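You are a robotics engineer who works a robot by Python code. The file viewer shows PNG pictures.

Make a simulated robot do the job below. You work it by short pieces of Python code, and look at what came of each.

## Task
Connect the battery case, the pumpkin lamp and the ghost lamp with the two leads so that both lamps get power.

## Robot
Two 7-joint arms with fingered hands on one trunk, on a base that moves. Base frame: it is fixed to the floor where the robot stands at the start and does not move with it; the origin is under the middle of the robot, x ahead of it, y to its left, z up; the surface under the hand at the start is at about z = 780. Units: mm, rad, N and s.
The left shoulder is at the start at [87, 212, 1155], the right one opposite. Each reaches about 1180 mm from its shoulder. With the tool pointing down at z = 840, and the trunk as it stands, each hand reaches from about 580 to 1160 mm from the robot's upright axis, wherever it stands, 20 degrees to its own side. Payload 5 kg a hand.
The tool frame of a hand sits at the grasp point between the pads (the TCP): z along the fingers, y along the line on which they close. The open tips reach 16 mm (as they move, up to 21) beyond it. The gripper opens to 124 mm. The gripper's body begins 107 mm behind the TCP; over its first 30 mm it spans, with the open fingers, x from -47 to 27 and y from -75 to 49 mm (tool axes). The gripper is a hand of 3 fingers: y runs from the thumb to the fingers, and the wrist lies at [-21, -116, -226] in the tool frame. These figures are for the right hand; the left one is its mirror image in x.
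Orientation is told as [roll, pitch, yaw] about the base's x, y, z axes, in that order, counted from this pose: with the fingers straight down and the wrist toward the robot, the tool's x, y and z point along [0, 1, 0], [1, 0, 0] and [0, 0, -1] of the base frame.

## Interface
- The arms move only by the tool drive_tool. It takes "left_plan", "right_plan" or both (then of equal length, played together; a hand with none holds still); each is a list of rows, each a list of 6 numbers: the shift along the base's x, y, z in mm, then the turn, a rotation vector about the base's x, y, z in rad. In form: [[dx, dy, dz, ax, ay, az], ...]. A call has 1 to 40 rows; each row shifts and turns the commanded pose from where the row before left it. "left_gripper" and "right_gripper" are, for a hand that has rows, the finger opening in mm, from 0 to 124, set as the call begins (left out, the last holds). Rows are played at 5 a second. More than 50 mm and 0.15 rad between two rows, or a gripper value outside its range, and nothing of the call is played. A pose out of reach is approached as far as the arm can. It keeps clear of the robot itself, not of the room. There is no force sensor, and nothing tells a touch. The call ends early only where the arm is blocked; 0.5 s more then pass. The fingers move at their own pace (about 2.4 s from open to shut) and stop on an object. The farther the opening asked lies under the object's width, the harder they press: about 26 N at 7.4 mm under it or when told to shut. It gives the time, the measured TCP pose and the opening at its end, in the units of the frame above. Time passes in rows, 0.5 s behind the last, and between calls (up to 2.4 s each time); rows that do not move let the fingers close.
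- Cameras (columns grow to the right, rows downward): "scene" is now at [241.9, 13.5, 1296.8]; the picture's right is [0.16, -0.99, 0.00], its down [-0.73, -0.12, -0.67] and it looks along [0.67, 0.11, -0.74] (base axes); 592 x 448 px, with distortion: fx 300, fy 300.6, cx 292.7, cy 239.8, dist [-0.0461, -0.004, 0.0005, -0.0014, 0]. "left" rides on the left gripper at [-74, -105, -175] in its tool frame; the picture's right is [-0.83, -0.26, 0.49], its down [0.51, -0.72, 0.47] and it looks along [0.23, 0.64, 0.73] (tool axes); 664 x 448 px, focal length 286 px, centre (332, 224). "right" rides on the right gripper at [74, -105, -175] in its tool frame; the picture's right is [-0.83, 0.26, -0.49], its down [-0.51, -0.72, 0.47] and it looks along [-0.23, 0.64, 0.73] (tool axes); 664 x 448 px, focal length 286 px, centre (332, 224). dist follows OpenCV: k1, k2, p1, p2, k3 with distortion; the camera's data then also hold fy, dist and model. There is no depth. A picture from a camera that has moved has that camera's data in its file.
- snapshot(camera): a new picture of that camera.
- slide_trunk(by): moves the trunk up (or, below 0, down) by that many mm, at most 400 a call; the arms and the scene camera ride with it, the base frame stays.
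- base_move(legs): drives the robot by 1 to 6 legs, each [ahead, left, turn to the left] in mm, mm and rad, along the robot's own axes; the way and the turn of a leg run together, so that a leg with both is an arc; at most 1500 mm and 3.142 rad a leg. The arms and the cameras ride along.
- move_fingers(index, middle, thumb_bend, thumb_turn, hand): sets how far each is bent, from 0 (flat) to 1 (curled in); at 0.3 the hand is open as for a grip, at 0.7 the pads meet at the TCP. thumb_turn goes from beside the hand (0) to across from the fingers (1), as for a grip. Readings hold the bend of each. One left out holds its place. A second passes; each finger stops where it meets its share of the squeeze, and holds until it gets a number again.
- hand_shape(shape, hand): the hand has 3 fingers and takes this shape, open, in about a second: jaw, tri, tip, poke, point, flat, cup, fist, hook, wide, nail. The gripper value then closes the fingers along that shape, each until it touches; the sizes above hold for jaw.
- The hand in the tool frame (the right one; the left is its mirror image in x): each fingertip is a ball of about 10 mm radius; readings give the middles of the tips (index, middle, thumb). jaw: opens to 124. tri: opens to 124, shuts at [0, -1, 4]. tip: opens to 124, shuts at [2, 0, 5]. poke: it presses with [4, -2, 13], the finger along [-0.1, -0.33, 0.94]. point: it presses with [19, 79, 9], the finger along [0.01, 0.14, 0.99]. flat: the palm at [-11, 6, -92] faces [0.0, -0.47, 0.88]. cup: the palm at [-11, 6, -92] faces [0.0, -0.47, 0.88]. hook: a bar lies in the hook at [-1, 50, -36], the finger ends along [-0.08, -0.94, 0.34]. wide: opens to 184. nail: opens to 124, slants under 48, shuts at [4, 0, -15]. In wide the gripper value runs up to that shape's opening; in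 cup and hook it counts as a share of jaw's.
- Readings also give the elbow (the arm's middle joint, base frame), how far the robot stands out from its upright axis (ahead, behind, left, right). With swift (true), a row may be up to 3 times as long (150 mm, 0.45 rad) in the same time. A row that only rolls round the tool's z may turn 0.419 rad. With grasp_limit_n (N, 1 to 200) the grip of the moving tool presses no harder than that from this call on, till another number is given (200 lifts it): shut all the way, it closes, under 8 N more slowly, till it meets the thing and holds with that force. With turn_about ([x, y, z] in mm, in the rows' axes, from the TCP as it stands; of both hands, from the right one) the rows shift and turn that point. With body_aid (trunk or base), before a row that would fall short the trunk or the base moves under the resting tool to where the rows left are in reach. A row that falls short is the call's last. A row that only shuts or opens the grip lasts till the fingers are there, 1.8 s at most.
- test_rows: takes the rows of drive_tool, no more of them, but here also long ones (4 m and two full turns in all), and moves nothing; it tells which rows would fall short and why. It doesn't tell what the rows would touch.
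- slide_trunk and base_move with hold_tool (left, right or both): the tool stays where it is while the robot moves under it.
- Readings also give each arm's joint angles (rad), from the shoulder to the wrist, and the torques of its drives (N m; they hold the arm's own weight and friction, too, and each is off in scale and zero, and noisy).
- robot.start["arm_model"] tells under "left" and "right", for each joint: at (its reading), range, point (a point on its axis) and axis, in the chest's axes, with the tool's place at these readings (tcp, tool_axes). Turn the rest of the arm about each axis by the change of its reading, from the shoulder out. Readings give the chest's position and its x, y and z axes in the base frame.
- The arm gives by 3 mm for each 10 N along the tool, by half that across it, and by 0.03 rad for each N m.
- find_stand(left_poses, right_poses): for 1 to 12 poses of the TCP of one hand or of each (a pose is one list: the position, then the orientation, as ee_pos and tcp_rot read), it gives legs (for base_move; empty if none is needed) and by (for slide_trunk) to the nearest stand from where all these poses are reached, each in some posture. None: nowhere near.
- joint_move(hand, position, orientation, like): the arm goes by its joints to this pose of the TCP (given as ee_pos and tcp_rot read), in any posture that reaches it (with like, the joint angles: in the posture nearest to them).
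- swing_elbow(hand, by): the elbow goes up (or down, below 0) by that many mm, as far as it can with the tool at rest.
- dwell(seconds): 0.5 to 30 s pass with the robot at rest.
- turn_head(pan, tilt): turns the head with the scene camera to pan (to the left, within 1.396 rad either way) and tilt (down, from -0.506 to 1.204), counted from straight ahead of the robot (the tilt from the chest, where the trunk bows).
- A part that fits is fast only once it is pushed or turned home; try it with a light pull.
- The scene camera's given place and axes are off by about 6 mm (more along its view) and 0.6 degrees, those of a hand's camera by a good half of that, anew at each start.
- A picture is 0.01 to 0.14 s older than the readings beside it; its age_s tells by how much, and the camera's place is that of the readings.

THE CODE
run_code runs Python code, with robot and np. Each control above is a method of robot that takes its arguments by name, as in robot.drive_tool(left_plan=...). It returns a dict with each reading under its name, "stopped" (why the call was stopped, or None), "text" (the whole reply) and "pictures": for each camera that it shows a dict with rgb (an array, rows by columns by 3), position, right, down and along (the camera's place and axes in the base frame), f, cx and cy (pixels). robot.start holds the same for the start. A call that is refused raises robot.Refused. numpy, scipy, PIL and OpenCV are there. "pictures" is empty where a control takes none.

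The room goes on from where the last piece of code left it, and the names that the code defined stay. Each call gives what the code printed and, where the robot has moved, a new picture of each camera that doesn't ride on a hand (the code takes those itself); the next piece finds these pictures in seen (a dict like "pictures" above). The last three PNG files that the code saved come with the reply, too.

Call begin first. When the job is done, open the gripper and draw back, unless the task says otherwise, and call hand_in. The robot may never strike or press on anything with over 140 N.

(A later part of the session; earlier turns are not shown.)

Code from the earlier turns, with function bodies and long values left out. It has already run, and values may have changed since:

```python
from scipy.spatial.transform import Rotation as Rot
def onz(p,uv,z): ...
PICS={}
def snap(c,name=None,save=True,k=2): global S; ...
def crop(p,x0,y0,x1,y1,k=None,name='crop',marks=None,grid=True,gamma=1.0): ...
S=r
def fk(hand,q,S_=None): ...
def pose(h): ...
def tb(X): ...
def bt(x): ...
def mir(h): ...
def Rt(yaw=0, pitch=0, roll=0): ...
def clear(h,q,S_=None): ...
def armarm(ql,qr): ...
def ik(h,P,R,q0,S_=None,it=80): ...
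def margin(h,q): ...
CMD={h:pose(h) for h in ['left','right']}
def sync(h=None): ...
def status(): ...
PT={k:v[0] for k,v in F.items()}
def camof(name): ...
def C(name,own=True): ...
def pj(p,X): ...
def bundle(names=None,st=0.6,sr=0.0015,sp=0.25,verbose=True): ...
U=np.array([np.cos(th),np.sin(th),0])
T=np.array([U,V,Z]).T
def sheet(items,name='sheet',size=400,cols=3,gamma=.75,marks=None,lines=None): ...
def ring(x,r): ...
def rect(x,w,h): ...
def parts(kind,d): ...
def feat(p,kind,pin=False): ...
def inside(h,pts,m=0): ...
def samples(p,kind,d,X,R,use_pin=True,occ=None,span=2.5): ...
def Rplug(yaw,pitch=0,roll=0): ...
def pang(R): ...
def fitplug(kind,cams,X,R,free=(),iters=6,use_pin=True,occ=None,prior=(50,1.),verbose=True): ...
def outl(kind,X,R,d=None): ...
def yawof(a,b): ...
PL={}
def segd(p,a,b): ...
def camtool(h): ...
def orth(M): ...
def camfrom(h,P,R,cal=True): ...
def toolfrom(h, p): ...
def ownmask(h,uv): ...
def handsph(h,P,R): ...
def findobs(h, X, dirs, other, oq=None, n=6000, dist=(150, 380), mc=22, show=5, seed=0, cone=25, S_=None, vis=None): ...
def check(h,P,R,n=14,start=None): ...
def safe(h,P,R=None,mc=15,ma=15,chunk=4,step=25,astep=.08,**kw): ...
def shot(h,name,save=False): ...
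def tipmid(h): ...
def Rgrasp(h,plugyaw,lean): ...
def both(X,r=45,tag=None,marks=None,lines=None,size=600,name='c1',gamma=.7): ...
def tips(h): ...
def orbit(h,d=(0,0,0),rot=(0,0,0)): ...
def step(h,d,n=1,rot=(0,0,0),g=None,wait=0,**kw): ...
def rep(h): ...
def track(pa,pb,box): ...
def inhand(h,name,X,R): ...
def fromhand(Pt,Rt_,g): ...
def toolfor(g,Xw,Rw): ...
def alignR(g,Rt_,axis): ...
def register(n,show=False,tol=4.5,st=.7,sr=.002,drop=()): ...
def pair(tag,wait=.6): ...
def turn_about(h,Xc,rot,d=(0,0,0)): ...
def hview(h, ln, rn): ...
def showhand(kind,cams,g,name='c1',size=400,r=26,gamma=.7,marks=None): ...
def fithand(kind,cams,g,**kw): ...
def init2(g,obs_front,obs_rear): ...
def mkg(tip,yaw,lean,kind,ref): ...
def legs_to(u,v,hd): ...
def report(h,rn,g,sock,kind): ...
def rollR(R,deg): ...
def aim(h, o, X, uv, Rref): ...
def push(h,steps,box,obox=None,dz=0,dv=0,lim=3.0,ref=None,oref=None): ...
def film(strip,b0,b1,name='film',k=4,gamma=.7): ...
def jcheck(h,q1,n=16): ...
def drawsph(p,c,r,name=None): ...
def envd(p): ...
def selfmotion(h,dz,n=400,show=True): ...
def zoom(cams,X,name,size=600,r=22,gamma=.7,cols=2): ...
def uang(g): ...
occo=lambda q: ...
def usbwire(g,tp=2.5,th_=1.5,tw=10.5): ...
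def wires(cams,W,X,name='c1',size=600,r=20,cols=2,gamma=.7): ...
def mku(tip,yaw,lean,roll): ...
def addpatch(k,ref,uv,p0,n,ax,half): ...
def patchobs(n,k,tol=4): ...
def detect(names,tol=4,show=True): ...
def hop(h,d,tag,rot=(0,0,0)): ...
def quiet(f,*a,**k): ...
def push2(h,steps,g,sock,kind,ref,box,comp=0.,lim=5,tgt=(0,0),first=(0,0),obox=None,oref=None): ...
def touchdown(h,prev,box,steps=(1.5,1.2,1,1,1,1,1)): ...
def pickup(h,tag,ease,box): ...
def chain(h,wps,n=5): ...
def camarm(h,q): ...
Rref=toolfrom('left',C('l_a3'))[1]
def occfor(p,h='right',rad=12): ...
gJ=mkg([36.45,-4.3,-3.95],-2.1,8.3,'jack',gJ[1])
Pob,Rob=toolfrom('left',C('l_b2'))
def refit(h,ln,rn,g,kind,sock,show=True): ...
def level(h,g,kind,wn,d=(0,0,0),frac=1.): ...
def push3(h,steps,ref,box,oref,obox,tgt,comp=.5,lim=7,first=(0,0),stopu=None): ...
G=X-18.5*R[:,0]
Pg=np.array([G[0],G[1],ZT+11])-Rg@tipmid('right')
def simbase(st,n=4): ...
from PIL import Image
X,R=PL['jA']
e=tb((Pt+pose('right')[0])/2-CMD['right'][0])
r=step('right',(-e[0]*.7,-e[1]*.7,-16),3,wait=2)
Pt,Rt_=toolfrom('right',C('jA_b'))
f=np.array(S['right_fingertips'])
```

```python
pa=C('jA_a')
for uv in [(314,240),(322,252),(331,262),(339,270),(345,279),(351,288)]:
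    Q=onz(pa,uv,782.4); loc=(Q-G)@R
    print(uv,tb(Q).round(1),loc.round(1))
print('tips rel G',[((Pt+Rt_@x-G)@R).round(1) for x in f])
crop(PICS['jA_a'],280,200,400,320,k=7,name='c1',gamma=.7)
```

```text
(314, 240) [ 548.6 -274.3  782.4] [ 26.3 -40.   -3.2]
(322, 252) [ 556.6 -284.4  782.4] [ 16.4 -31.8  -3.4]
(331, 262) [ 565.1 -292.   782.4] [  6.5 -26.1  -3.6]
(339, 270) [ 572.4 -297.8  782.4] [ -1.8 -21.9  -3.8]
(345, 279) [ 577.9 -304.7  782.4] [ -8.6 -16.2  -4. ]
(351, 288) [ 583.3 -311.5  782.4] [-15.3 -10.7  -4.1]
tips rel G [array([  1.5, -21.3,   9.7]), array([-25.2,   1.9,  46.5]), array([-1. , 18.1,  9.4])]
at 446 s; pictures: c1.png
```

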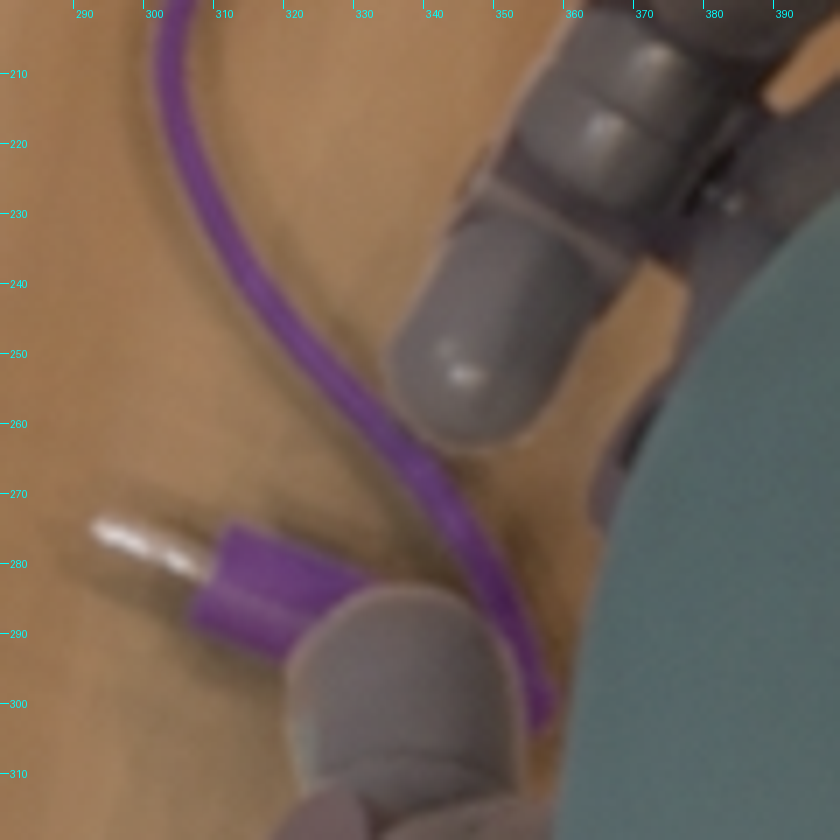

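```python
d=tb(R[:,0]*2.0+R[:,1]*2.6); d[2]=0
r=step('right',d,1,g=16,wait=4); rep('right')
prev=shot('right','jA_c')
Pt,Rt_=toolfrom('right',C('jA_c'));f=np.array(S['right_fingertips'])
print('tips rel G',[((Pt+Rt_@x-G)@R).round(1) for x in f])
sheet([('jA_c',X,36)],'c1',size=900,lines=outl('jack',X,R))
```

```text
cmd [ 564.7 -322.   779.4] err [-0.6  1.9  0.4] [-2.  3. -2.] gap 15.7 [  5.4  18.2 -14.1   2.7 -18.9 -16.1] tq [41.8 -2.3 16.9  2.9  0.2 -1.  -0.2]
tips rel G [array([  4.3, -17.3,   9.6]), array([-23.5,   5.2,  47. ]), array([ 1.2, 19.8, 11. ])]
at 447 s; pictures: scene, c1.png
```

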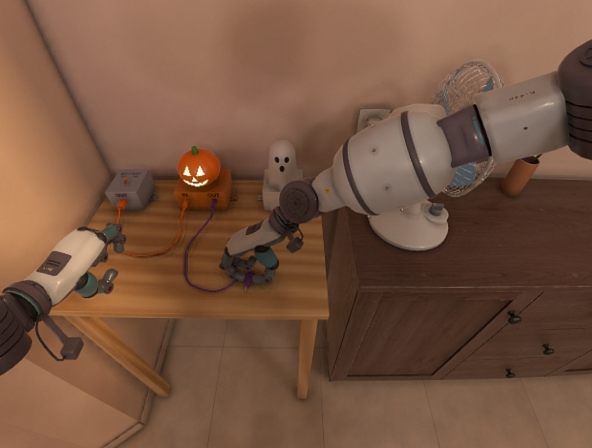

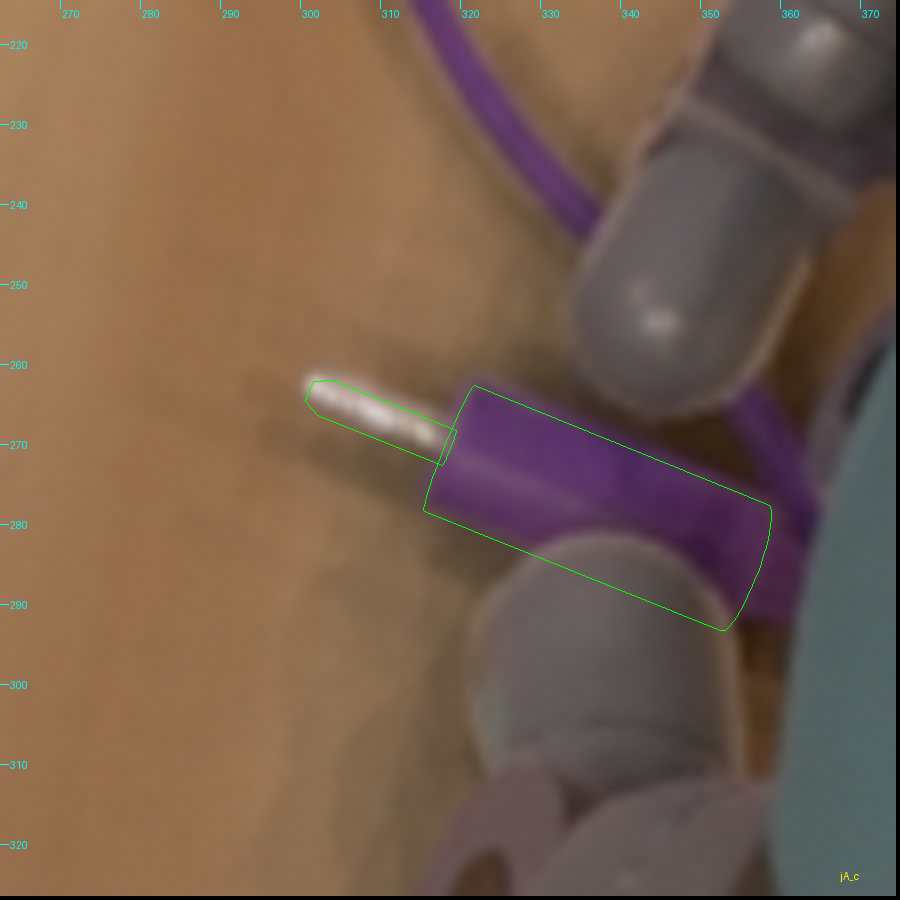

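```python
print(touchdown('right',prev,(295,253,330,280)))
p=shot('right','jA_d')
Pt,Rt_=toolfrom('right',C('jA_d'));f=np.array(S['right_fingertips'])
print('tool',tb(Pt).round(1),'tips rel G',[((Pt+Rt_@x-G)@R).round(1) for x in f])
sheet([('jA_c',X,36),('jA_d',X,36)],'c1',size=650,lines=outl('jack',X,R))
```

```text
z777.9 [-1.3  2.9  0.8] [ 0.2  -0.98  0.98] [41.7 -2.4 17.1  2.   0.1 -1.1 -0.1]
z776.7 [-0.8  2.6  0.4] [ 0.84 -0.45  0.97] [43.1 -1.3 17.5  3.8  0.2 -1.  -0.2]
z775.7 [-0.6  1.8  0.8] [ 0.23 -0.85  0.98] [42.4 -2.6 16.2  2.9  0.3 -0.9 -0.2]
z774.7 [-0.7  2.2  0.7] [ 0.06 -0.46  0.97] [40.8 -0.3 17.5  3.8  0.  -0.9 -0. ]
z773.7 [-0.6  2.2  1. ] [ 0.26 -0.6   0.98] [40.9 -1.1 15.4  2.7  0.  -0.7 -0.1]
z772.7 [-0.4  2.7  1.9] [-0.05  0.25  0.97] [40.4 -2.6 15.3  2.8 -0.  -0.5 -0.3]
z771.7 [-0.6  2.2  3.2] [-0.33 -0.3   0.98] [38.8  0.3 13.7  2.4 -0.1 -0.2 -0.4]
False
tool [ 564.5 -319.6  776.2] tips rel G [array([  3.8, -17.3,   4.6]), array([-24.1,   5.7,  42.5]), array([-0.7, 19.5,  5.6])]
at 452 s; pictures: scene, c1.png
```

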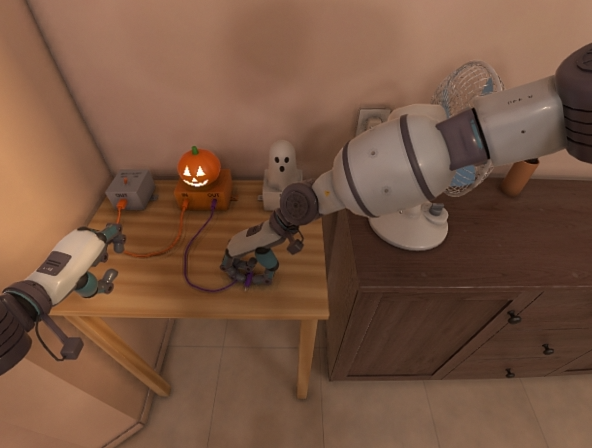

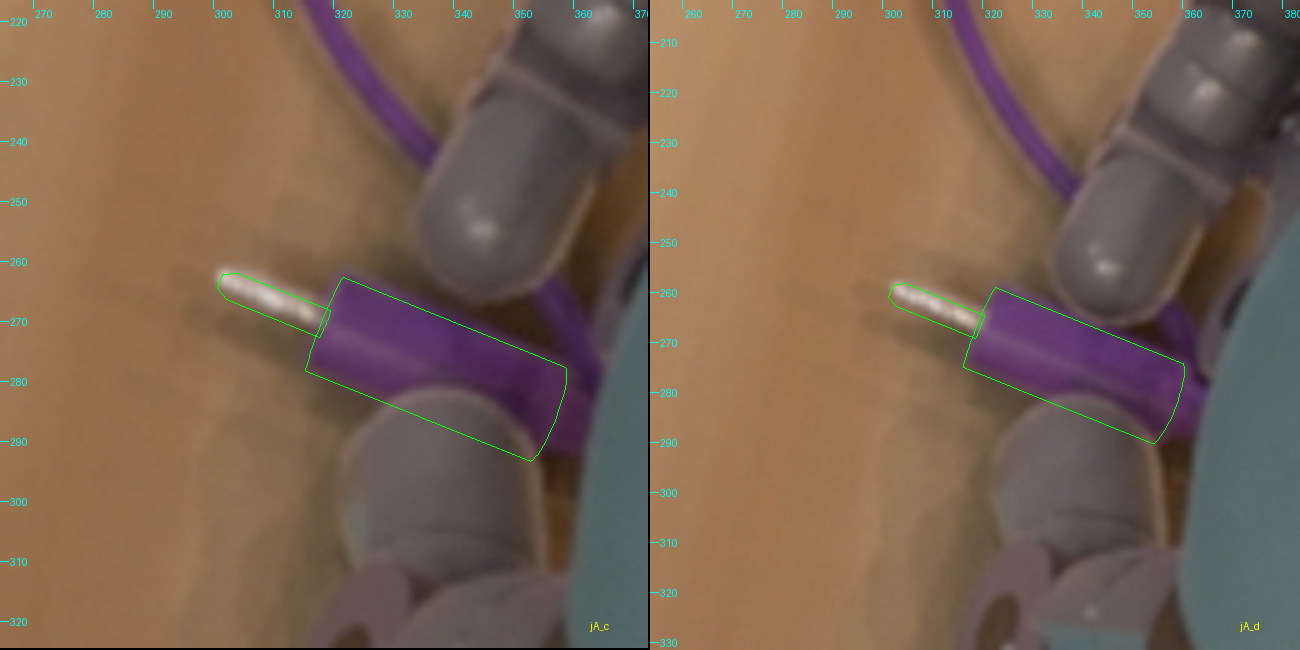

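```python
pickup('right','_jA',2.5,(275,225,395,315))
status()
```

```text
cmd [ 564.7 -322.   774.2] err [-0.6  1.9  0.7] [ 1.  1. -1.] gap 6.5 [  5.3  12.3 -13.9   2.3 -13.6 -18.1] tq [40.9 -1.4 15.   3.1 -0.  -0.6 -0.1]
cmd [ 564.7 -322.   790.2] err [ 0.   0.6 -0. ] [-2.  1. -0.] gap 6.1 [  5.7  10.8 -15.3   2.3 -13.6 -18.1] tq [41.2 -0.8 18.5  2.8  0.3 -1.   0. ]
cmd [ 564.7 -322.   790.2] err [ 0.   0.7 -0.1] [-2.  2. -0.] gap 4.7 [  7.1  12.2 -14.5   1.4 -12.7 -17. ] tq [41.  -2.5 17.   2.9  0.4 -0.8 -0. ]
cmd [ 564.7 -322.   790.2] err [ 0.   0.6 -0.1] [-2.  2. -0.] gap 1.9 [  7.9  10.8 -14.5   1.3 -12.2 -16.8] tq [42.2 -2.7 16.8  2.5  0.2 -1.2  0.1]
left [528.8 -71.  900.7] gap 29.7 elb [ -37.  238. 1091.] q [ 0.04  1.27 -0.    2.39 -0.13 -0.63  1.2 ] m0.13 (116, 'table', 8)
right [ 564.7 -321.4  790.1] gap 1.9 elb [ 491. -792. 1262.] q [ 2.18  0.43 -2.23  1.76 -1.01  0.35  2.72] m0.28 (31, 'table', 8)
aa 177 t 458.9
at 459 s; pictures: scene, c1.png
```

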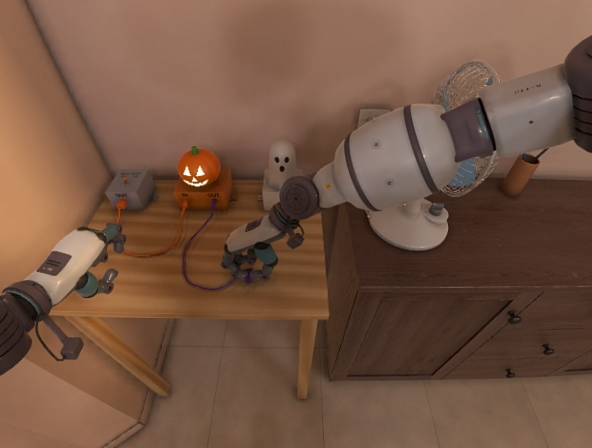

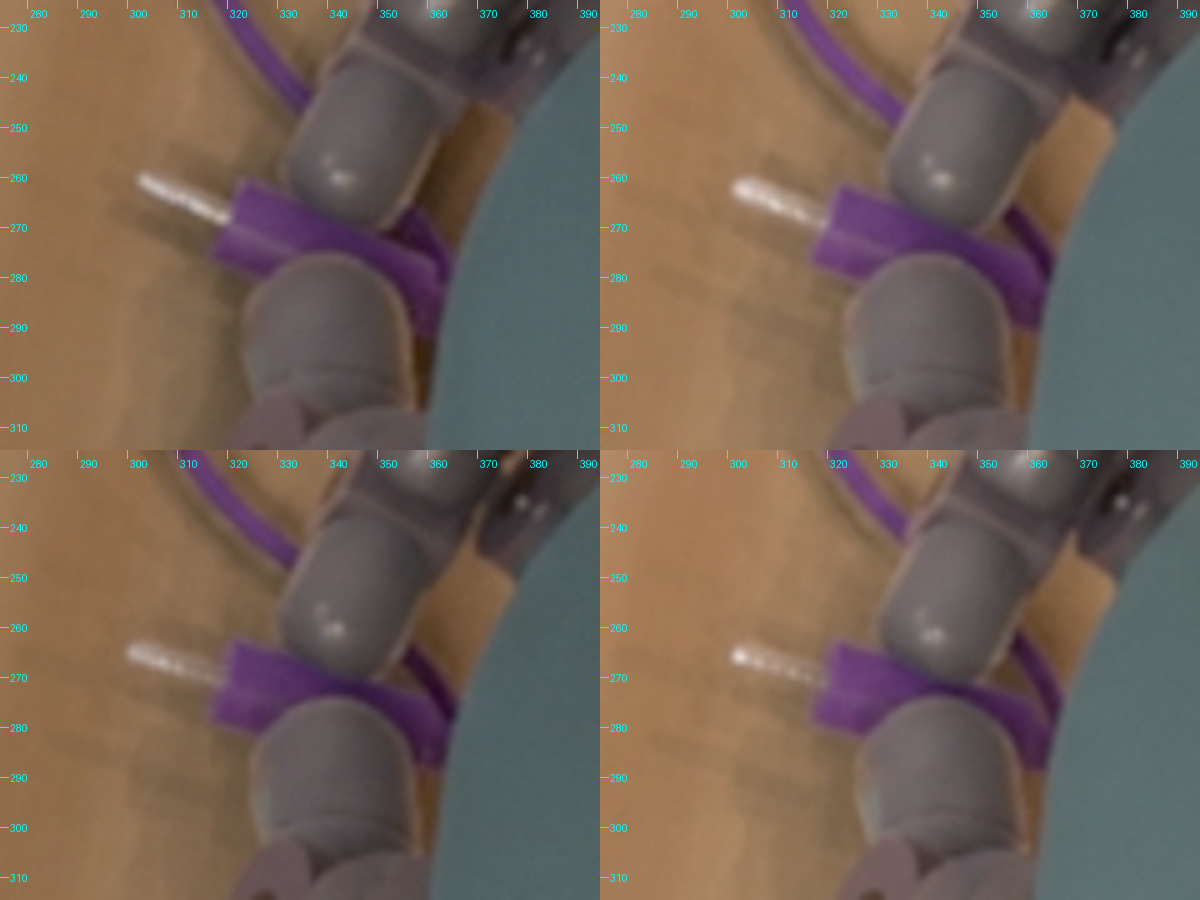

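```python
ks=[k for k in PICS if 'state' in PICS[k]]
for k in ks[-60:]:
    s=PICS[k]['state']
    if camof(k)=='right': print(k, s['clock'], s['right_finger_gap'], np.array(s['right_fingertips'])[[0,2]].ravel())
```

```text
r_f6 276.3 26.7 [  4.8  23.4 -14.5   3.7 -23.7 -16.5]
r_f7 291.9 26.7 [  4.8  23.4 -14.5   3.7 -23.7 -16.5]
r_g1 315.4 26.7 [  4.8  23.4 -14.5   3.7 -23.7 -16.5]
r_g2 319.0 21.6 [  4.8  20.7 -13.9   3.3 -22.  -16.4]
r_g3 320.0 21.6 [  4.8  20.7 -13.9   3.3 -22.  -16.4]
r_h0 327.4 5.9 [  6.3  11.2 -14.8   3.1 -16.  -17.1]
r_h1 328.3 5.3 [  6.3  11.2 -14.8   3.1 -16.  -17.1]
r_h2 329.4 3.7 [  5.8  10.4 -13.8   2.6 -14.8 -17. ]
r_h3 330.5 1.8 [  5.8  10.4 -13.8   3.3 -14.8 -15.5]
r_i0 341.0 2.3 [  6.6  10.2 -13.9   4.  -15.3 -16.1]
r_i1 353.6 2.2 [  7.3  10.1 -13.2   4.1 -14.7 -16.3]
r_i2 356.8 2.2 [  7.3  10.1 -13.2   4.1 -14.7 -16.3]
r_i3 359.5 1.6 [  6.8   9.9 -14.3   5.2 -14.8 -16.3]
r_j1 378.4 2.0 [  7.5  10.2 -14.4   4.  -15.5 -15.8]
r_j2 380.1 2.0 [  7.5  10.2 -14.4   4.  -15.5 -15.8]
r_j3 381.5 2.0 [  7.5  10.2 -14.4   4.  -15.5 -15.8]
r_j4 395.1 1.6 [  6.7   9.1 -14.    3.2 -13.7 -17.5]
r_j5 403.4 26.5 [  4.3  23.  -14.6   3.5 -24.5 -17.4]
r_k1 421.0 26.5 [  4.3  23.  -14.6   3.5 -24.5 -17.4]
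r_k2 427.9 26.5 [  4.3  23.  -14.6   3.5 -24.5 -17.4]
r_k3 434.6 26.5 [  4.3  23.  -14.6   3.5 -24.5 -17.4]
jA_a 444.8 19.2 [  5.2  19.4 -14.9   2.6 -20.  -15.2]
jA_b 445.9 19.2 [  5.2  19.4 -14.9   2.6 -20.  -15.2]
jA_c 447.1 15.7 [  5.4  18.2 -14.1   2.7 -18.9 -16.1]
jA_d 452.5 15.1 [  5.5  18.5 -13.6   1.3 -18.3 -15.8]
r_jA0 455.8 6.5 [  5.3  12.3 -13.9   2.3 -13.6 -18.1]
r_jA1 456.7 6.1 [  5.7  10.8 -15.3   2.3 -13.6 -18.1]
r_jA2 457.8 4.7 [  7.1  12.2 -14.5   1.4 -12.7 -17. ]
r_jA3 458.9 1.9 [  7.9  10.8 -14.5   1.3 -12.2 -16.8]
at 459 s; pictures: none, as the robot has not moved
```

```python
sync('right')
```

```text
at 459 s; pictures: none, as the robot has not moved
```

```python
def chain2(h,wps,n=4,q=None,start=None):
    P0,Ra=start or pose(h);q=np.array(S[h+'_joint angles']) if q is None else q;o='left' if h=='right' else 'right'
    for P,R_ in wps:
        w=Rot.from_matrix(R_@Ra.T).as_rotvec()
        for t in np.linspace(0,1,n+1)[1:]:
            q,ok=ik(h,P0+(P-P0)*t,Rot.from_rotvec(w*t).as_matrix()@Ra,q);qs={h:q,o:np.array(S[o+'_joint angles'])}
            print(' %.2f'%t,ok,np.round(q,2),'m%.2f'%margin(h,q),clear(h,q),'aa',armarm(qs['left'],qs['right'])[0],tb(fk(h,q)[2][3]).round(),'cam',camarm(h,q))
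        P0,Ra=P,R_
    return q
wps=[(bt((568,-318,840)),Rgrasp('right',180,10)),(bt((572,-325,880)),Rgrasp('right',225,8)),(bt((585,-335,890)),Rgrasp('right',265,8)),(bt((650,-360,880)),Rgrasp('right',325,8)),(bt((715,-388,835)),rollR(Rgrasp('right',372,8),-16))]
q=chain2('right',wps)
```

```text
0.25 True [ 2.17  0.44 -2.19  1.75 -1.    0.41  2.66] m0.34 (43, 'table', 8) aa 172 [ 490. -796. 1261.] cam 108
 0.50 True [ 2.16  0.45 -2.15  1.75 -0.99  0.46  2.61] m0.39 (55, 'table', 8) aa 166 [ 489. -799. 1261.] cam 108
 0.75 True [ 2.16  0.46 -2.12  1.74 -0.97  0.52  2.56] m0.44 (67, 'fanm', 18) aa 161 [ 488. -801. 1261.] cam 108
 1.00 True [ 2.16  0.46 -2.09  1.74 -0.96  0.57  2.51] m0.48 (67, 'fanm', 18) aa 157 [ 487. -802. 1262.] cam 108
 0.25 True [ 2.11  0.45 -2.    1.67 -0.91  0.75  2.3 ] m0.57 (59, 'fanm', 18) aa 153 [ 490. -798. 1242.] cam 104
 0.50 True [ 2.08  0.43 -1.94  1.61 -0.88  0.91  2.11] m0.63 (57, 'fanm', 18) aa 152 [ 494. -786. 1232.] cam 95
 0.75 True [ 2.07  0.39 -1.9   1.56 -0.85  1.06  1.95] m0.67 (63, 'fanm', 18) aa 151 [ 499. -769. 1228.] cam 85
 1.00 True [ 2.07  0.35 -1.87  1.51 -0.84  1.2   1.79] m0.69 (67, 'fanm', 17) aa 152 [ 504. -750. 1228.] cam 75
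 0.25 True [ 2.06  0.31 -1.86  1.45 -0.84  1.32  1.66] m0.69 (72, 'fanm', 17) aa 156 [ 508. -730. 1226.] cam 67
 0.50 True [ 2.06  0.27 -1.86  1.41 -0.86  1.43  1.52] m0.58 (82, 'fanm', 17) aa 162 [ 511. -711. 1226.] cam 63
 0.75 True [ 2.07  0.23 -1.86  1.37 -0.88  1.53  1.39] m0.48 (95, 'fanm', 17) aa 164 [ 514. -692. 1227.] cam 64
 1.00 True [ 2.07  0.19 -1.87  1.35 -0.91  1.62  1.26] m0.39 (109, 'fanm', 17) aa 165 [ 515. -675. 1230.] cam 68
 0.25 True [ 2.08  0.14 -1.88  1.3  -0.99  1.74  1.03] m0.27 (128, 'table', 8) aa 175 [ 516. -650. 1231.] cam 79
 0.50 True [ 2.09  0.11 -1.91  1.29 -1.09  1.82  0.81] m0.19 (120, 'ghostb', 3) aa 184 [ 516. -633. 1235.] cam 91
 0.75 True [ 2.1   0.08 -1.93  1.3  -1.2   1.86  0.58] m0.15 (118, 'ghostb', 3) aa 174 [ 516. -623. 1242.] cam 101
 1.00 True [ 2.12  0.08 -1.96  1.34 -1.33  1.87  0.35] m0.14 (120, 'table', 8) aa 160 [ 516. -621. 1250.] cam 107
 0.25 True [ 2.12  0.04 -2.02  1.32 -1.43  1.89  0.16] m0.12 (106, 'table', 8) aa 143 [ 515. -604. 1250.] cam 108
 0.50 True [ 2.13  0.02 -2.08  1.32 -1.53  1.89 -0.03] m0.12 (92, 'table', 8) aa 128 [ 514. -592. 1250.] cam 108
 0.75 True [ 2.14 -0.   -2.14  1.33 -1.64  1.86 -0.21] m0.15 (78, 'table', 8) aa 117 [ 513. -585. 1252.] cam 108
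 1.00 True [ 2.15 -0.01 -2.2   1.36 -1.75  1.8  -0.37] m0.21 (65, 'table', 8) aa 111 [ 512. -581. 1256.] cam 108
at 459 s; pictures: none, as the robot has not moved
```

```python
for lean,roll in [(-8,0),(8,-12),(8,12),(-8,-10)]:
    print(lean,roll)
    Rm=lambda y: Rot.from_rotvec(np.radians(roll)*(T@np.array([np.cos(np.radians(y)),np.sin(np.radians(y)),0]))).as_matrix()@Rgrasp('right',y,lean)
    wps=[(bt((568,-318,840)),Rgrasp('right',180,10)),(bt((572,-325,880)),Rm(225)),(bt((585,-335,890)),Rm(265)),(bt((650,-360,880)),Rm(325))]
    q=chain2('right',wps,n=2)
```

```text
-8 0
 0.50 True [ 2.16  0.45 -2.15  1.75 -0.99  0.46  2.61] m0.39 (55, 'table', 8) aa 166 [ 489. -799. 1260.] cam 108
 1.00 True [ 2.16  0.46 -2.09  1.74 -0.97  0.57  2.51] m0.48 (67, 'fanm', 18) aa 157 [ 487. -802. 1261.] cam 108
 0.50 True [ 2.09  0.48 -1.94  1.71 -0.96  0.77  2.1 ] m0.63 (62, 'fanm', 18) aa 156 [ 485. -811. 1235.] cam 101
 1.00 True [ 2.06  0.48 -1.85  1.7  -0.97  0.96  1.72] m0.72 (65, 'fanm', 18) aa 166 [ 486. -809. 1226.] cam 92
 0.50 True [ 2.04  0.42 -1.8   1.57 -0.91  1.22  1.4 ] m0.77 (64, 'fanm', 18) aa 184 [ 496. -778. 1216.] cam 83
 1.00 True [ 2.04  0.34 -1.79  1.47 -0.91  1.46  1.11] m0.55 (69, 'fanm', 17) aa 196 [ 505. -741. 1215.] cam 84
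 0.50 True [ 2.04  0.21 -1.81  1.3  -1.02  1.76  0.64] m0.25 (86, 'ghostb', 3) aa 219 [ 514. -682. 1215.] cam 100
 1.00 True [ 2.06  0.13 -1.87  1.24 -1.23  1.91  0.15] m0.10 (74, 'ghostb', 3) aa 220 [ 516. -644. 1224.] cam 108
8 -12
 0.50 True [ 2.16  0.45 -2.15  1.75 -0.99  0.46  2.61] m0.39 (55, 'table', 8) aa 166 [ 489. -799. 1260.] cam 108
 1.00 True [ 2.16  0.46 -2.09  1.74 -0.97  0.57  2.51] m0.48 (67, 'fanm', 18) aa 157 [ 487. -802. 1261.] cam 108
 0.50 True [ 2.01  0.47 -1.86  1.58 -0.82  0.94  2.03] m0.70 (40, 'fanm', 18) aa 161 [ 487. -802. 1202.] cam 93
 1.00 True [ 1.96  0.39 -1.76  1.43 -0.73  1.29  1.67] m0.72 (38, 'fanm', 17) aa 169 [ 497. -766. 1180.] cam 69
 0.50 True [ 1.96  0.27 -1.77  1.28 -0.75  1.57  1.44] m0.44 (56, 'fanm', 17) aa 175 [ 509. -709. 1181.] cam 57
 1.00 True [ 1.98  0.16 -1.79  1.18 -0.82  1.8   1.19] m0.20 (97, 'fanm', 17) aa 176 [ 514. -657. 1187.] cam 65
 0.50 True [ 2.08 -0.   -2.    1.07 -0.93  1.97  0.68] m0.03 (86, 'ghostb', 3) aa 186 [ 513. -582. 1227.] cam 94
 1.00 True [ 2.14 -0.06 -2.11  1.15 -1.19  1.98  0.24] m0.03 (112, 'ghostb', 3) aa 148 [ 508. -555. 1255.] cam 108
8 12
 0.50 True [ 2.16  0.45 -2.15  1.75 -0.99  0.46  2.61] m0.39 (55, 'table', 8) aa 166 [ 489. -799. 1260.] cam 108
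 1.00 True [ 2.16  0.46 -2.09  1.74 -0.97  0.57  2.51] m0.48 (67, 'fanm', 18) aa 157 [ 487. -802. 1261.] cam 108
 0.50 True [ 2.14  0.39 -1.99  1.64 -0.95  0.89  2.21] m0.58 (78, 'fanm', 18) aa 144 [ 498. -768. 1257.] cam 97
 1.00 True [ 2.17  0.3  -1.96  1.58 -0.97  1.14  1.94] m0.60 (106, 'fanm', 17) aa 137 [ 507. -724. 1271.] cam 80
 0.50 True [ 2.16  0.25 -1.94  1.53 -0.98  1.31  1.64] m0.63 (117, 'fanm', 17) aa 147 [ 511. -703. 1266.] cam 69
 1.00 True [ 2.16  0.21 -1.93  1.51 -1.03  1.45  1.36] m0.55 (123, 'table', 6) aa 156 [ 513. -684. 1268.] cam 71
 0.50 True [ 2.16  0.17 -1.95  1.48 -1.17  1.6   0.89] m0.40 (118, 'table', 6) aa 180 [ 514. -665. 1269.] cam 92
 1.00 True [ 2.18  0.18 -1.98  1.51 -1.36  1.64  0.42] m0.36 (113, 'table', 6) aa 179 [ 513. -667. 1278.] cam 107
-8 -10
 0.50 True [ 2.16  0.45 -2.15  1.75 -0.99  0.46  2.61] m0.39 (55, 'table', 8) aa 166 [ 489. -799. 1260.] cam 108
 1.00 True [ 2.16  0.46 -2.09  1.74 -0.97  0.57  2.51] m0.48 (67, 'fanm', 18) aa 157 [ 487. -802. 1261.] cam 108
 0.50 True [ 2.03  0.52 -1.88  1.69 -0.9   0.79  2.03] m0.69 (50, 'fanm', 18) aa 163 [ 479. -825. 1209.] cam 100
 1.00 True [ 1.95  0.52 -1.74  1.63 -0.84  1.02  1.6 ] m0.82 (39, 'fanm', 18) aa 180 [ 477. -825. 1182.] cam 89
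 0.50 True [ 1.95  0.42 -1.72  1.47 -0.8   1.34  1.33] m0.67 (39, 'fanm', 18) aa 193 [ 493. -778. 1177.] cam 78
 1.00 True [ 1.96  0.3  -1.72  1.33 -0.82  1.61  1.08] m0.40 (51, 'fanm', 17) aa 204 [ 506. -726. 1181.] cam 80
 0.50 True [ 1.98  0.14 -1.77  1.13 -0.97  1.95  0.62] m0.06 (55, 'ghostb', 3) aa 219 [ 514. -647. 1186.] cam 98
 1.00 True [ 2.13 -0.02 -2.1   1.07 -1.04  1.97  0.05] m0.04 (64, 'ghostb', 3) aa 210 [ 512. -577. 1250.] cam 108
at 459 s; pictures: none, as the robot has not moved
```

```python
Rm=lambda y,lean=0,roll=8: Rot.from_rotvec(np.radians(roll)*(T@np.array([np.cos(np.radians(y)),np.sin(np.radians(y)),0]))).as_matrix()@Rgrasp('right',y,lean)
ims=[PICS['r_jA3']]
for P_,R_ in [(bt((568,-318,835)),Rgrasp('right',180,10)),(bt((572,-322,870)),Rm(225)),(bt((582,-325,885)),Rm(265))]:
    safe('right',P_,R_,chunk=2,mc=25); rep('right'); print('cam',camarm('right',np.array(S['right_joint angles'])))
    ims.append(snap('right',None,False))
M=Image.new('RGB',(1200,900))
for i,p in enumerate(ims): M.paste(crop(p,275,225,395,315,k=5,name=None,gamma=.7),(600*(i%2),450*(i//2)))
M.save('c1.png')
Image.fromarray(ims[-1]['rgb']).save('c2.png')
```

```text
right ok [ 567.8 -317.2  835.7] (67, 'fanm', 18) aa 157 m0.47 elb [ 486. -800. 1262.]
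cmd [ 568. -318.  835.] err [-0.2  0.8  0.7] [ 4. -3. -1.] gap 2.3 [  6.2  10.9 -14.    2.5 -11.9 -16.4] tq [42.2 -0.7 18.7  2.1  0.5 -0.8 -0.2]
cam 108
right ok [ 573.6 -320.2  869.2] (92, 'fanm', 17) aa 147 m0.62 elb [ 497. -757. 1256.]
cmd [ 572. -322.  870.] err [ 1.6  1.8 -0.8] [4. 7. 4.] gap 1.3 [  6.2  10.9 -14.    3.4 -13.  -16.3] tq [44.  -0.1 19.6  3.6  0.7 -0.3 -0. ]
cam 88
right ok [ 583.1 -322.6  886. ] (110, 'fanm', 17) aa 163 m0.60 elb [ 510. -706. 1250.]
cmd [ 582. -325.  885.] err [1.1 2.4 1. ] [ 4. -1.  1.] gap 1.6 [  9.4  11.  -14.4   3.7 -13.4 -15.8] tq [43.6 -1.9 17.4  2.1  0.7  0.6  0.1]
cam 79
at 470 s; pictures: scene, c1.png, c2.png
```

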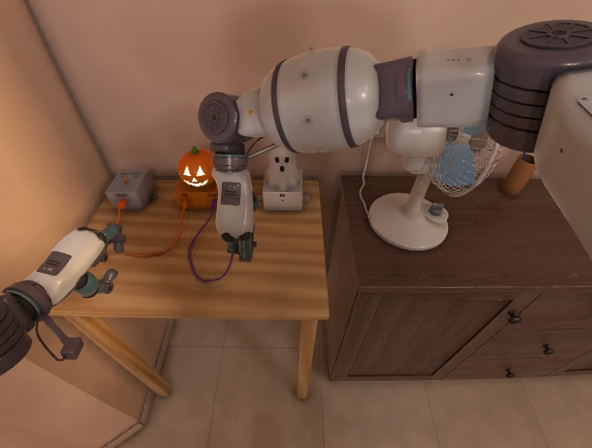

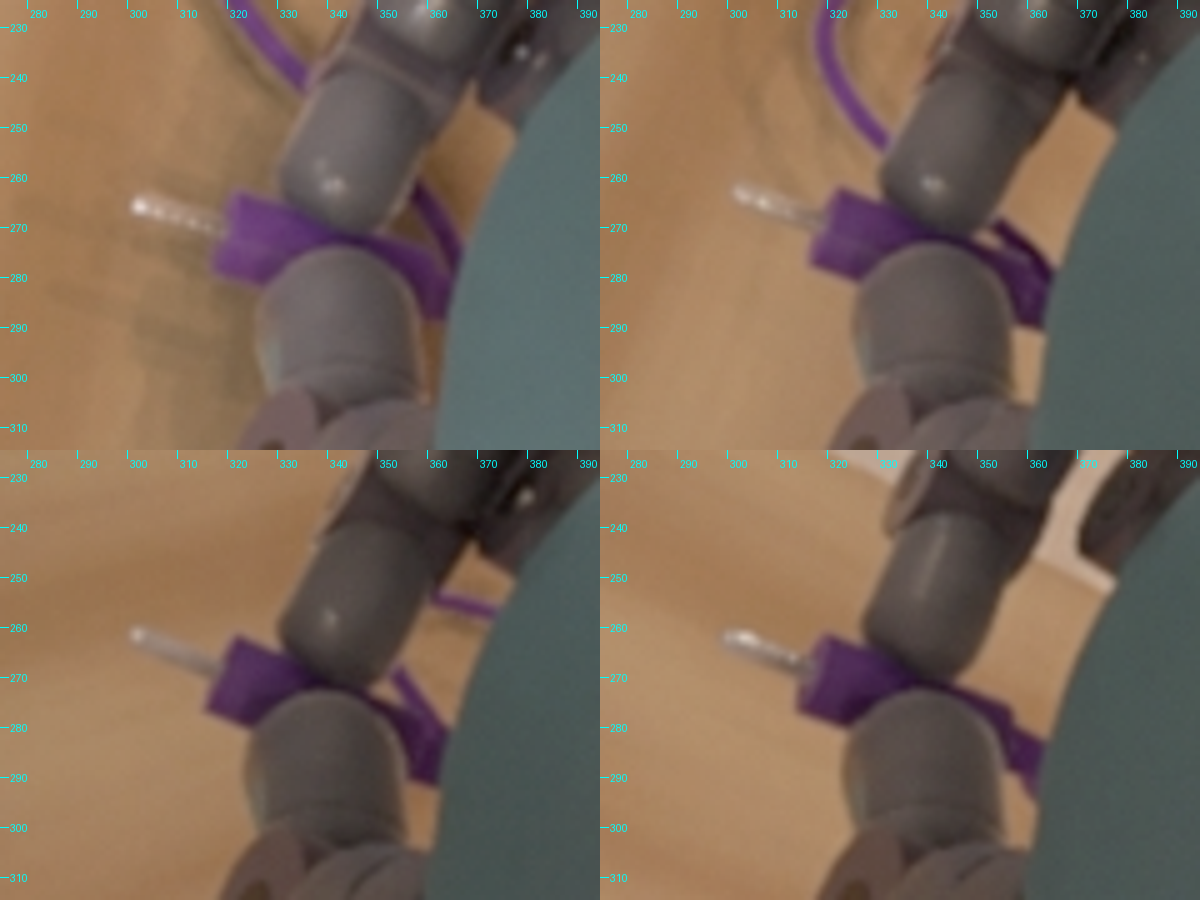

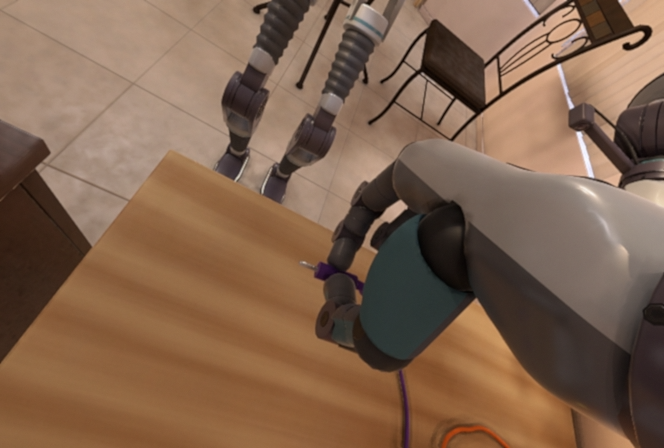

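```python
Pt,Rt_=pose('right'); Xc=Pt+Rt_@np.array([20,-3,-6.])
print(tb(Xc), pang(Rref), pang(Rob))
for o in [(375,-345,840),(385,-345,850),(375,-320,840)]:
  for uv in [(565,110),(520,140)]:
    P_,R_=aim('left',bt(o),Xc,uv,Rref)
    print(o,uv,tb(P_).round(),check('left',P_,R_))
```

```text
[ 583.465 -342.75   892.281] [105.04   6.   131.76] [148.49  18.38 119.94]
(375, -345, 840) (565, 110) [ 516. -181.  860.] (True, (43, 'table', 7), 77, np.float64(0.09))
(375, -345, 840) (520, 140) [ 532. -198.  868.] (True, (47, 'table', 7), 57, np.float64(0.1))
(385, -345, 850) (565, 110) [ 526. -181.  866.] (True, (49, 'table', 7), 67, np.float64(0.09))
(385, -345, 850) (520, 140) [ 543. -198.  873.] (True, (54, 'table', 7), 48, np.float64(0.1))
(375, -320, 840) (565, 110) [ 534. -174.  861.] (True, (42, 'table', 7), 80, np.float64(0.11))
(375, -320, 840) (520, 140) [ 548. -192.  869.] (True, (47, 'table', 7), 60, np.float64(0.11))
at 470 s; pictures: none, as the robot has not moved
```

```python
Lhome=CMD['left']
P_,R_=aim('left',bt((378,-330,848)),Xc,(565,110),Rref)
safe('left',P_,R_,chunk=2,mc=20,ma=25)
ln,rn=pair('_m0')
cams=[hview('right',ln,rn),hview('right',rn,rn)]
g0=mkg((36,-4.3,-4),-3,9,'jack',gJ[1])
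showhand('jack',cams,g0,size=600)
Image.fromarray(PICS[ln]['rgb']).save('c2.png')
```

```text
left ok [ 530.5 -177.5  863.3] (48, 'table', 7) aa 71 m0.29 elb [-116. -110.  784.]
l_m0 {'gL': 0.07, 'gR': 0.03, 'gM': 0.1, 'fPO': 0.08, 'fPI': 0.06} [ 0.3 -0.2  0.4] [ 0.5  0.  -0.6]
r_m0 no marks
at 475 s; pictures: scene, c1.png, c2.png
```

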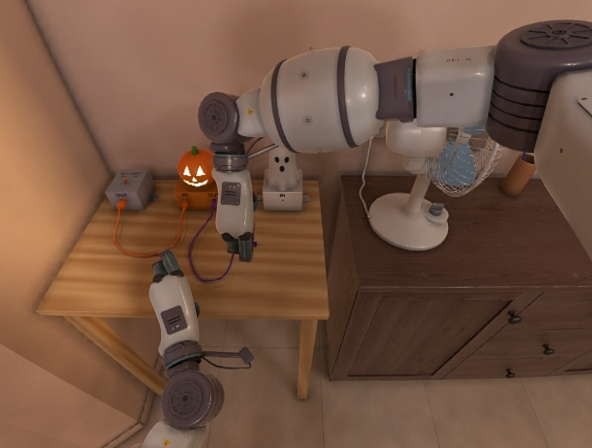

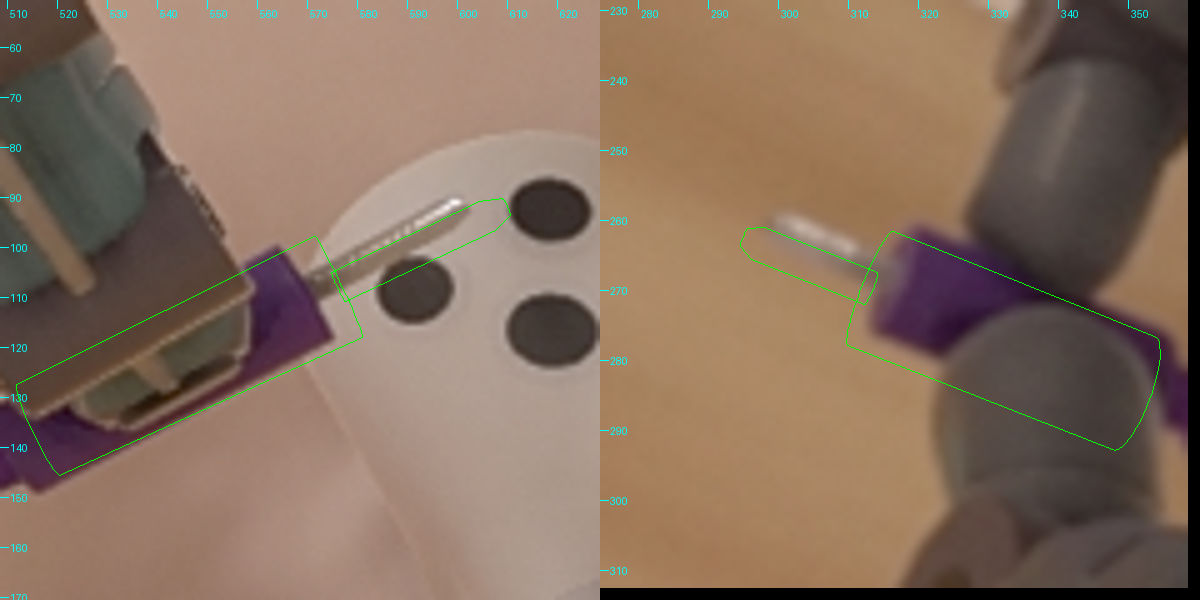

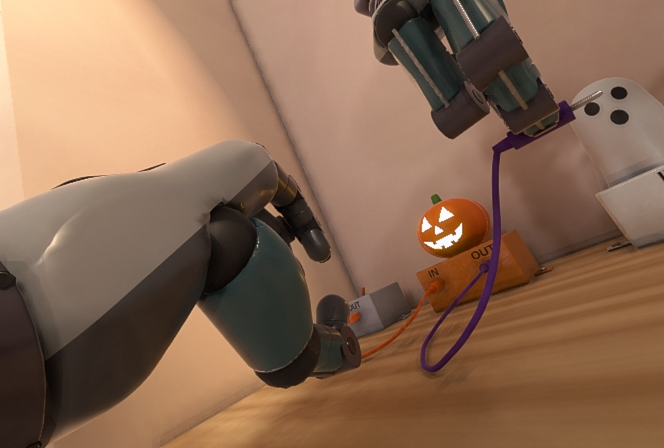

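```python
g0=mkg((33,-3,-4.5),-3,8,'jack',gJ[1])
gA=fithand('jack',cams,g0,occ=[occfor(p) for p in cams])
gA2=fithand('jack',cams,gA,occ=[occfor(p) for p in cams],use_pin=False)
showhand('jack',cams,gA,size=600)
# pin tip by hand
```

```text
jack front [20.31 -1.79 -7.24] tip [33.88 -2.48 -5.85] yaw -2.9 lean 5.8 [95, 92]
jack front [20.23 -2.1  -7.62] tip [33.8  -3.01 -6.48] yaw -3.8 lean 4.8 [96, 92]
at 475 s; pictures: c1.png
```

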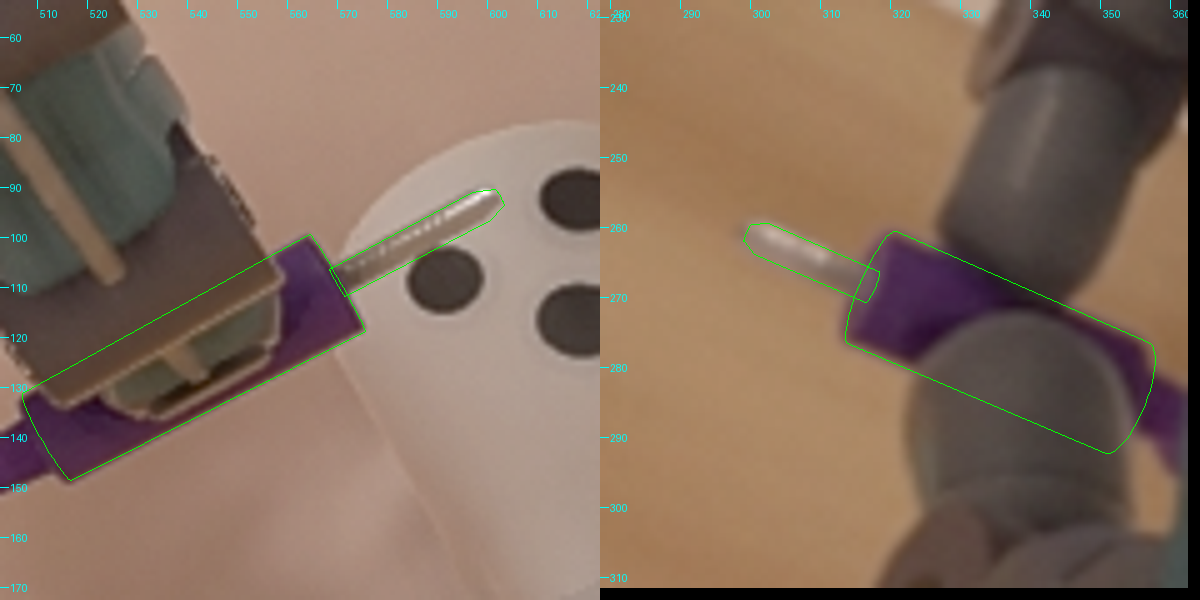

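```python
gA=mkg((33.85,-2.65,-6.05),-3.2,5.5,'jack',gA[1])
Ri=alignR(gA,Rt(-90,8),U)
for roll in (-16,-8):
    Rr=rollR(Ri,roll); Pr=PT['gIN']-Rr@gA[0]
    print(roll,tb(Pr).round(1))
    wps=[(bt((655,-350,880)),Rm(325)),(Pr-U*(13.65+40)+np.array([0,0,15]),Rr),(Pr-U*(13.65+20),Rr),(Pr,Rr)]
    q=chain2('right',wps,n=2)
```

```text
-16 [ 788.1 -394.3  811.2]
 0.50 True [ 2.12  0.19 -1.9   1.4  -1.1   1.63  0.76] m0.38 (120, 'table', 6) aa 118 [ 514. -671. 1250.] cam 97
 1.00 True [ 2.13  0.15 -1.94  1.38 -1.28  1.73  0.27] m0.28 (109, 'ghostb', 3) aa 159 [ 515. -654. 1257.] cam 108
 0.50 True [ 2.12  0.03 -2.06  1.23 -1.44  1.84 -0.02] m0.17 (91, 'table', 8) aa 163 [ 513. -598. 1247.] cam 108
 1.00 True [ 2.09 -0.07 -2.21  1.13 -1.62  1.87 -0.29] m0.14 (50, 'pumpkin', 3) aa 134 [ 507. -552. 1229.] cam 108
 0.50 True [ 2.08 -0.09 -2.22  1.08 -1.63  1.86 -0.32] m0.15 (41, 'pumpkin', 3) aa 140 [ 506. -547. 1221.] cam 108
 1.00 True [ 2.06 -0.1  -2.23  1.03 -1.64  1.84 -0.35] m0.16 (33, 'pumpkin', 3) aa 146 [ 504. -540. 1212.] cam 108
 0.50 True [ 2.04 -0.12 -2.24  0.95 -1.65  1.84 -0.4 ] m0.17 (20, 'ghost', 8) aa 152 [ 502. -531. 1205.] cam 108
 1.00 True [ 2.03 -0.14 -2.24  0.87 -1.66  1.83 -0.46] m0.18 (3, 'ghost', 8) aa 159 [ 499. -521. 1196.] cam 108
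-8 [ 788.1 -393.1  810.8]
 0.50 True [ 2.12  0.19 -1.9   1.4  -1.1   1.63  0.76] m0.38 (120, 'table', 6) aa 118 [ 514. -671. 1250.] cam 97
 1.00 True [ 2.13  0.15 -1.94  1.38 -1.28  1.73  0.27] m0.28 (109, 'ghostb', 3) aa 159 [ 515. -654. 1257.] cam 108
 0.50 True [ 2.12  0.07 -2.04  1.28 -1.44  1.79 -0.01] m0.22 (89, 'ghostb', 3) aa 169 [ 515. -617. 1249.] cam 108
 1.00 True [ 2.11  0.01 -2.15  1.21 -1.62  1.78 -0.27] m0.23 (58, 'ghost', 8) aa 149 [ 513. -589. 1239.] cam 108
 0.50 True [ 2.1  -0.01 -2.16  1.17 -1.63  1.77 -0.29] m0.24 (47, 'ghost', 8) aa 154 [ 512. -583. 1232.] cam 108
 1.00 True [ 2.08 -0.02 -2.17  1.12 -1.64  1.76 -0.32] m0.25 (37, 'ghost', 8) aa 160 [ 511. -577. 1224.] cam 108
 0.50 True [ 2.07 -0.04 -2.17  1.05 -1.64  1.75 -0.37] m0.26 (20, 'ghost', 8) aa 175 [ 510. -569. 1218.] cam 108
 1.00 True [ 2.05 -0.06 -2.17  0.98 -1.65  1.75 -0.42] m0.26 (3, 'ghost', 8) aa 185 [ 508. -558. 1211.] cam 108
at 475 s; pictures: none, as the robot has not moved
```

```python
print({k:tb(v).round(1) for k,v in PT.items() if k[0]=='g' or k.startswith('fG')})
Rr=rollR(Ri,-14); Pr=PT['gIN']-Rr@gA[0]
cs,rr=handsph('right',Pr,Rr)
d=envd(tb(cs))
for i in range(len(rr)): print(i,tb(cs[i]).round(),rr[i],{k:round(v[i]-rr[i]) for k,v in d.items() if v[i]-rr[i]<45})
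```

```text
{'gIN': array([ 807.6, -391. ,  819.8]), 'gL': array([ 830.9, -378.6,  935.7]), 'gR': array([ 830.9, -403.4,  935.6]), 'gM': array([ 826.2, -390.9,  911.8]), 'fG': array([ 808. , -391. ,  837.1])}
0 [ 769. -365.  924.] 48 {'ghost': 37, 'ghostb': 7}
1 [ 767. -320.  935.] 48 {'ghostb': 29}
2 [ 757. -271.  963.] 48 {}
3 [ 851. -251.  962.] 28 {'pumpkin': 33}
4 [ 816. -260.  961.] 25 {}
5 [ 777. -404.  911.] 35 {'ghost': 35, 'ghostb': 9}
6 [ 778. -420.  869.] 25 {'ghost': 11, 'ghostb': 12}
7 [ 783. -332.  872.] 27 {'ghost': 8, 'ghostb': 21}
8 [ 786. -350.  841.] 18 {'table': 42, 'ghost': 3, 'ghostb': 17}
9 [ 792. -405.  830.] 11 {'table': 37, 'ghost': 4, 'ghostb': 10}
10 [ 790. -375.  822.] 11 {'table': 30, 'ghost': 6, 'ghostb': 13}
11 [ 791. -413.  850.] 12 {'ghost': 4, 'ghostb': 10}
12 [ 790. -354.  824.] 14 {'table': 28, 'ghost': 3, 'ghostb': 17}
13 [ 752. -225.  999.] 60 {}
at 475 s; pictures: none, as the robot has not moved
```

```python
ims=[PICS[rn]]
for P_,R_ in [(bt((655,-350,880)),Rm(325)),(Pr-U*(13.65+45)+np.array([0,0,20]),Rr),(Pr-U*(13.65+40),Rr)]:
    safe('right',P_,R_,chunk=2,mc=25); rep('right'); print('cam',camarm('right',np.array(S['right_joint angles'])))
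    ims.append(snap('right',None,False))
M=Image.new('RGB',(1200,900))
for i,p in enumerate(ims): M.paste(crop(p,275,225,395,315,k=5,name=None,gamma=.7),(600*(i%2),450*(i//2)))
M.save('c1.png')
Image.fromarray(ims[-1]['rgb']).save('c2.png')
Image.fromarray(snap('left',None,False)['rgb']).save('c3.png')
status()
```

```text
right ok [ 656.  -347.6  881.6] (108, 'ghostb', 3) aa 158 m0.28 elb [ 515. -651. 1258.]
cmd [ 655. -350.  880.] err [1.  2.4 1.6] [3. 4. 0.] gap 1.9 [  9.4  11.  -14.4   5.9 -13.6 -15.5] tq [45.  -1.2 16.2  0.8 -0.2  1.  -0.1]
cam 108
right ok [ 729.7 -391.9  831.7] (62, 'ghost', 8) aa 136 m0.12 elb [ 512. -571. 1223.]
cmd [ 729.4 -394.   831. ] err [0.3 2.1 0.7] [ 1. -2.  1.] gap 1.5 [  6.1  11.2 -13.9   7.1 -13.8 -15.3] tq [47.2 -0.3 13.3  0.1 -1.1  1.2 -0.1]
cam 108
right ok [ 734.4 -392.1  813.4] (42, 'table', 8) aa 132 m0.10 elb [ 509. -574. 1198.]
cmd [ 734.4 -394.   811. ] err [0.  2.  2.4] [1. 3. 0.] gap 1.4 [  6.1  11.2 -13.9   6.5 -13.5 -15. ] tq [47.6 -0.2 13.1  0.1 -0.9  1.1  0. ]
cam 108
left [ 531.6 -178.   863.2] gap 29.7 elb [-114. -110.  785.] q [ 0.14  0.26 -0.32  2.22 -1.51 -0.8   1.51] m0.29 (46, 'table', 7)
right [ 734.4 -392.1  813.4] gap 1.4 elb [ 509. -574. 1198.] q [ 2.02 -0.03 -2.09  1.12 -1.74  1.91 -0.3 ] m0.10 (42, 'table', 8)
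aa 132 t 485.2
at 485 s; pictures: scene, c1.png, c2.png, c3.png
```

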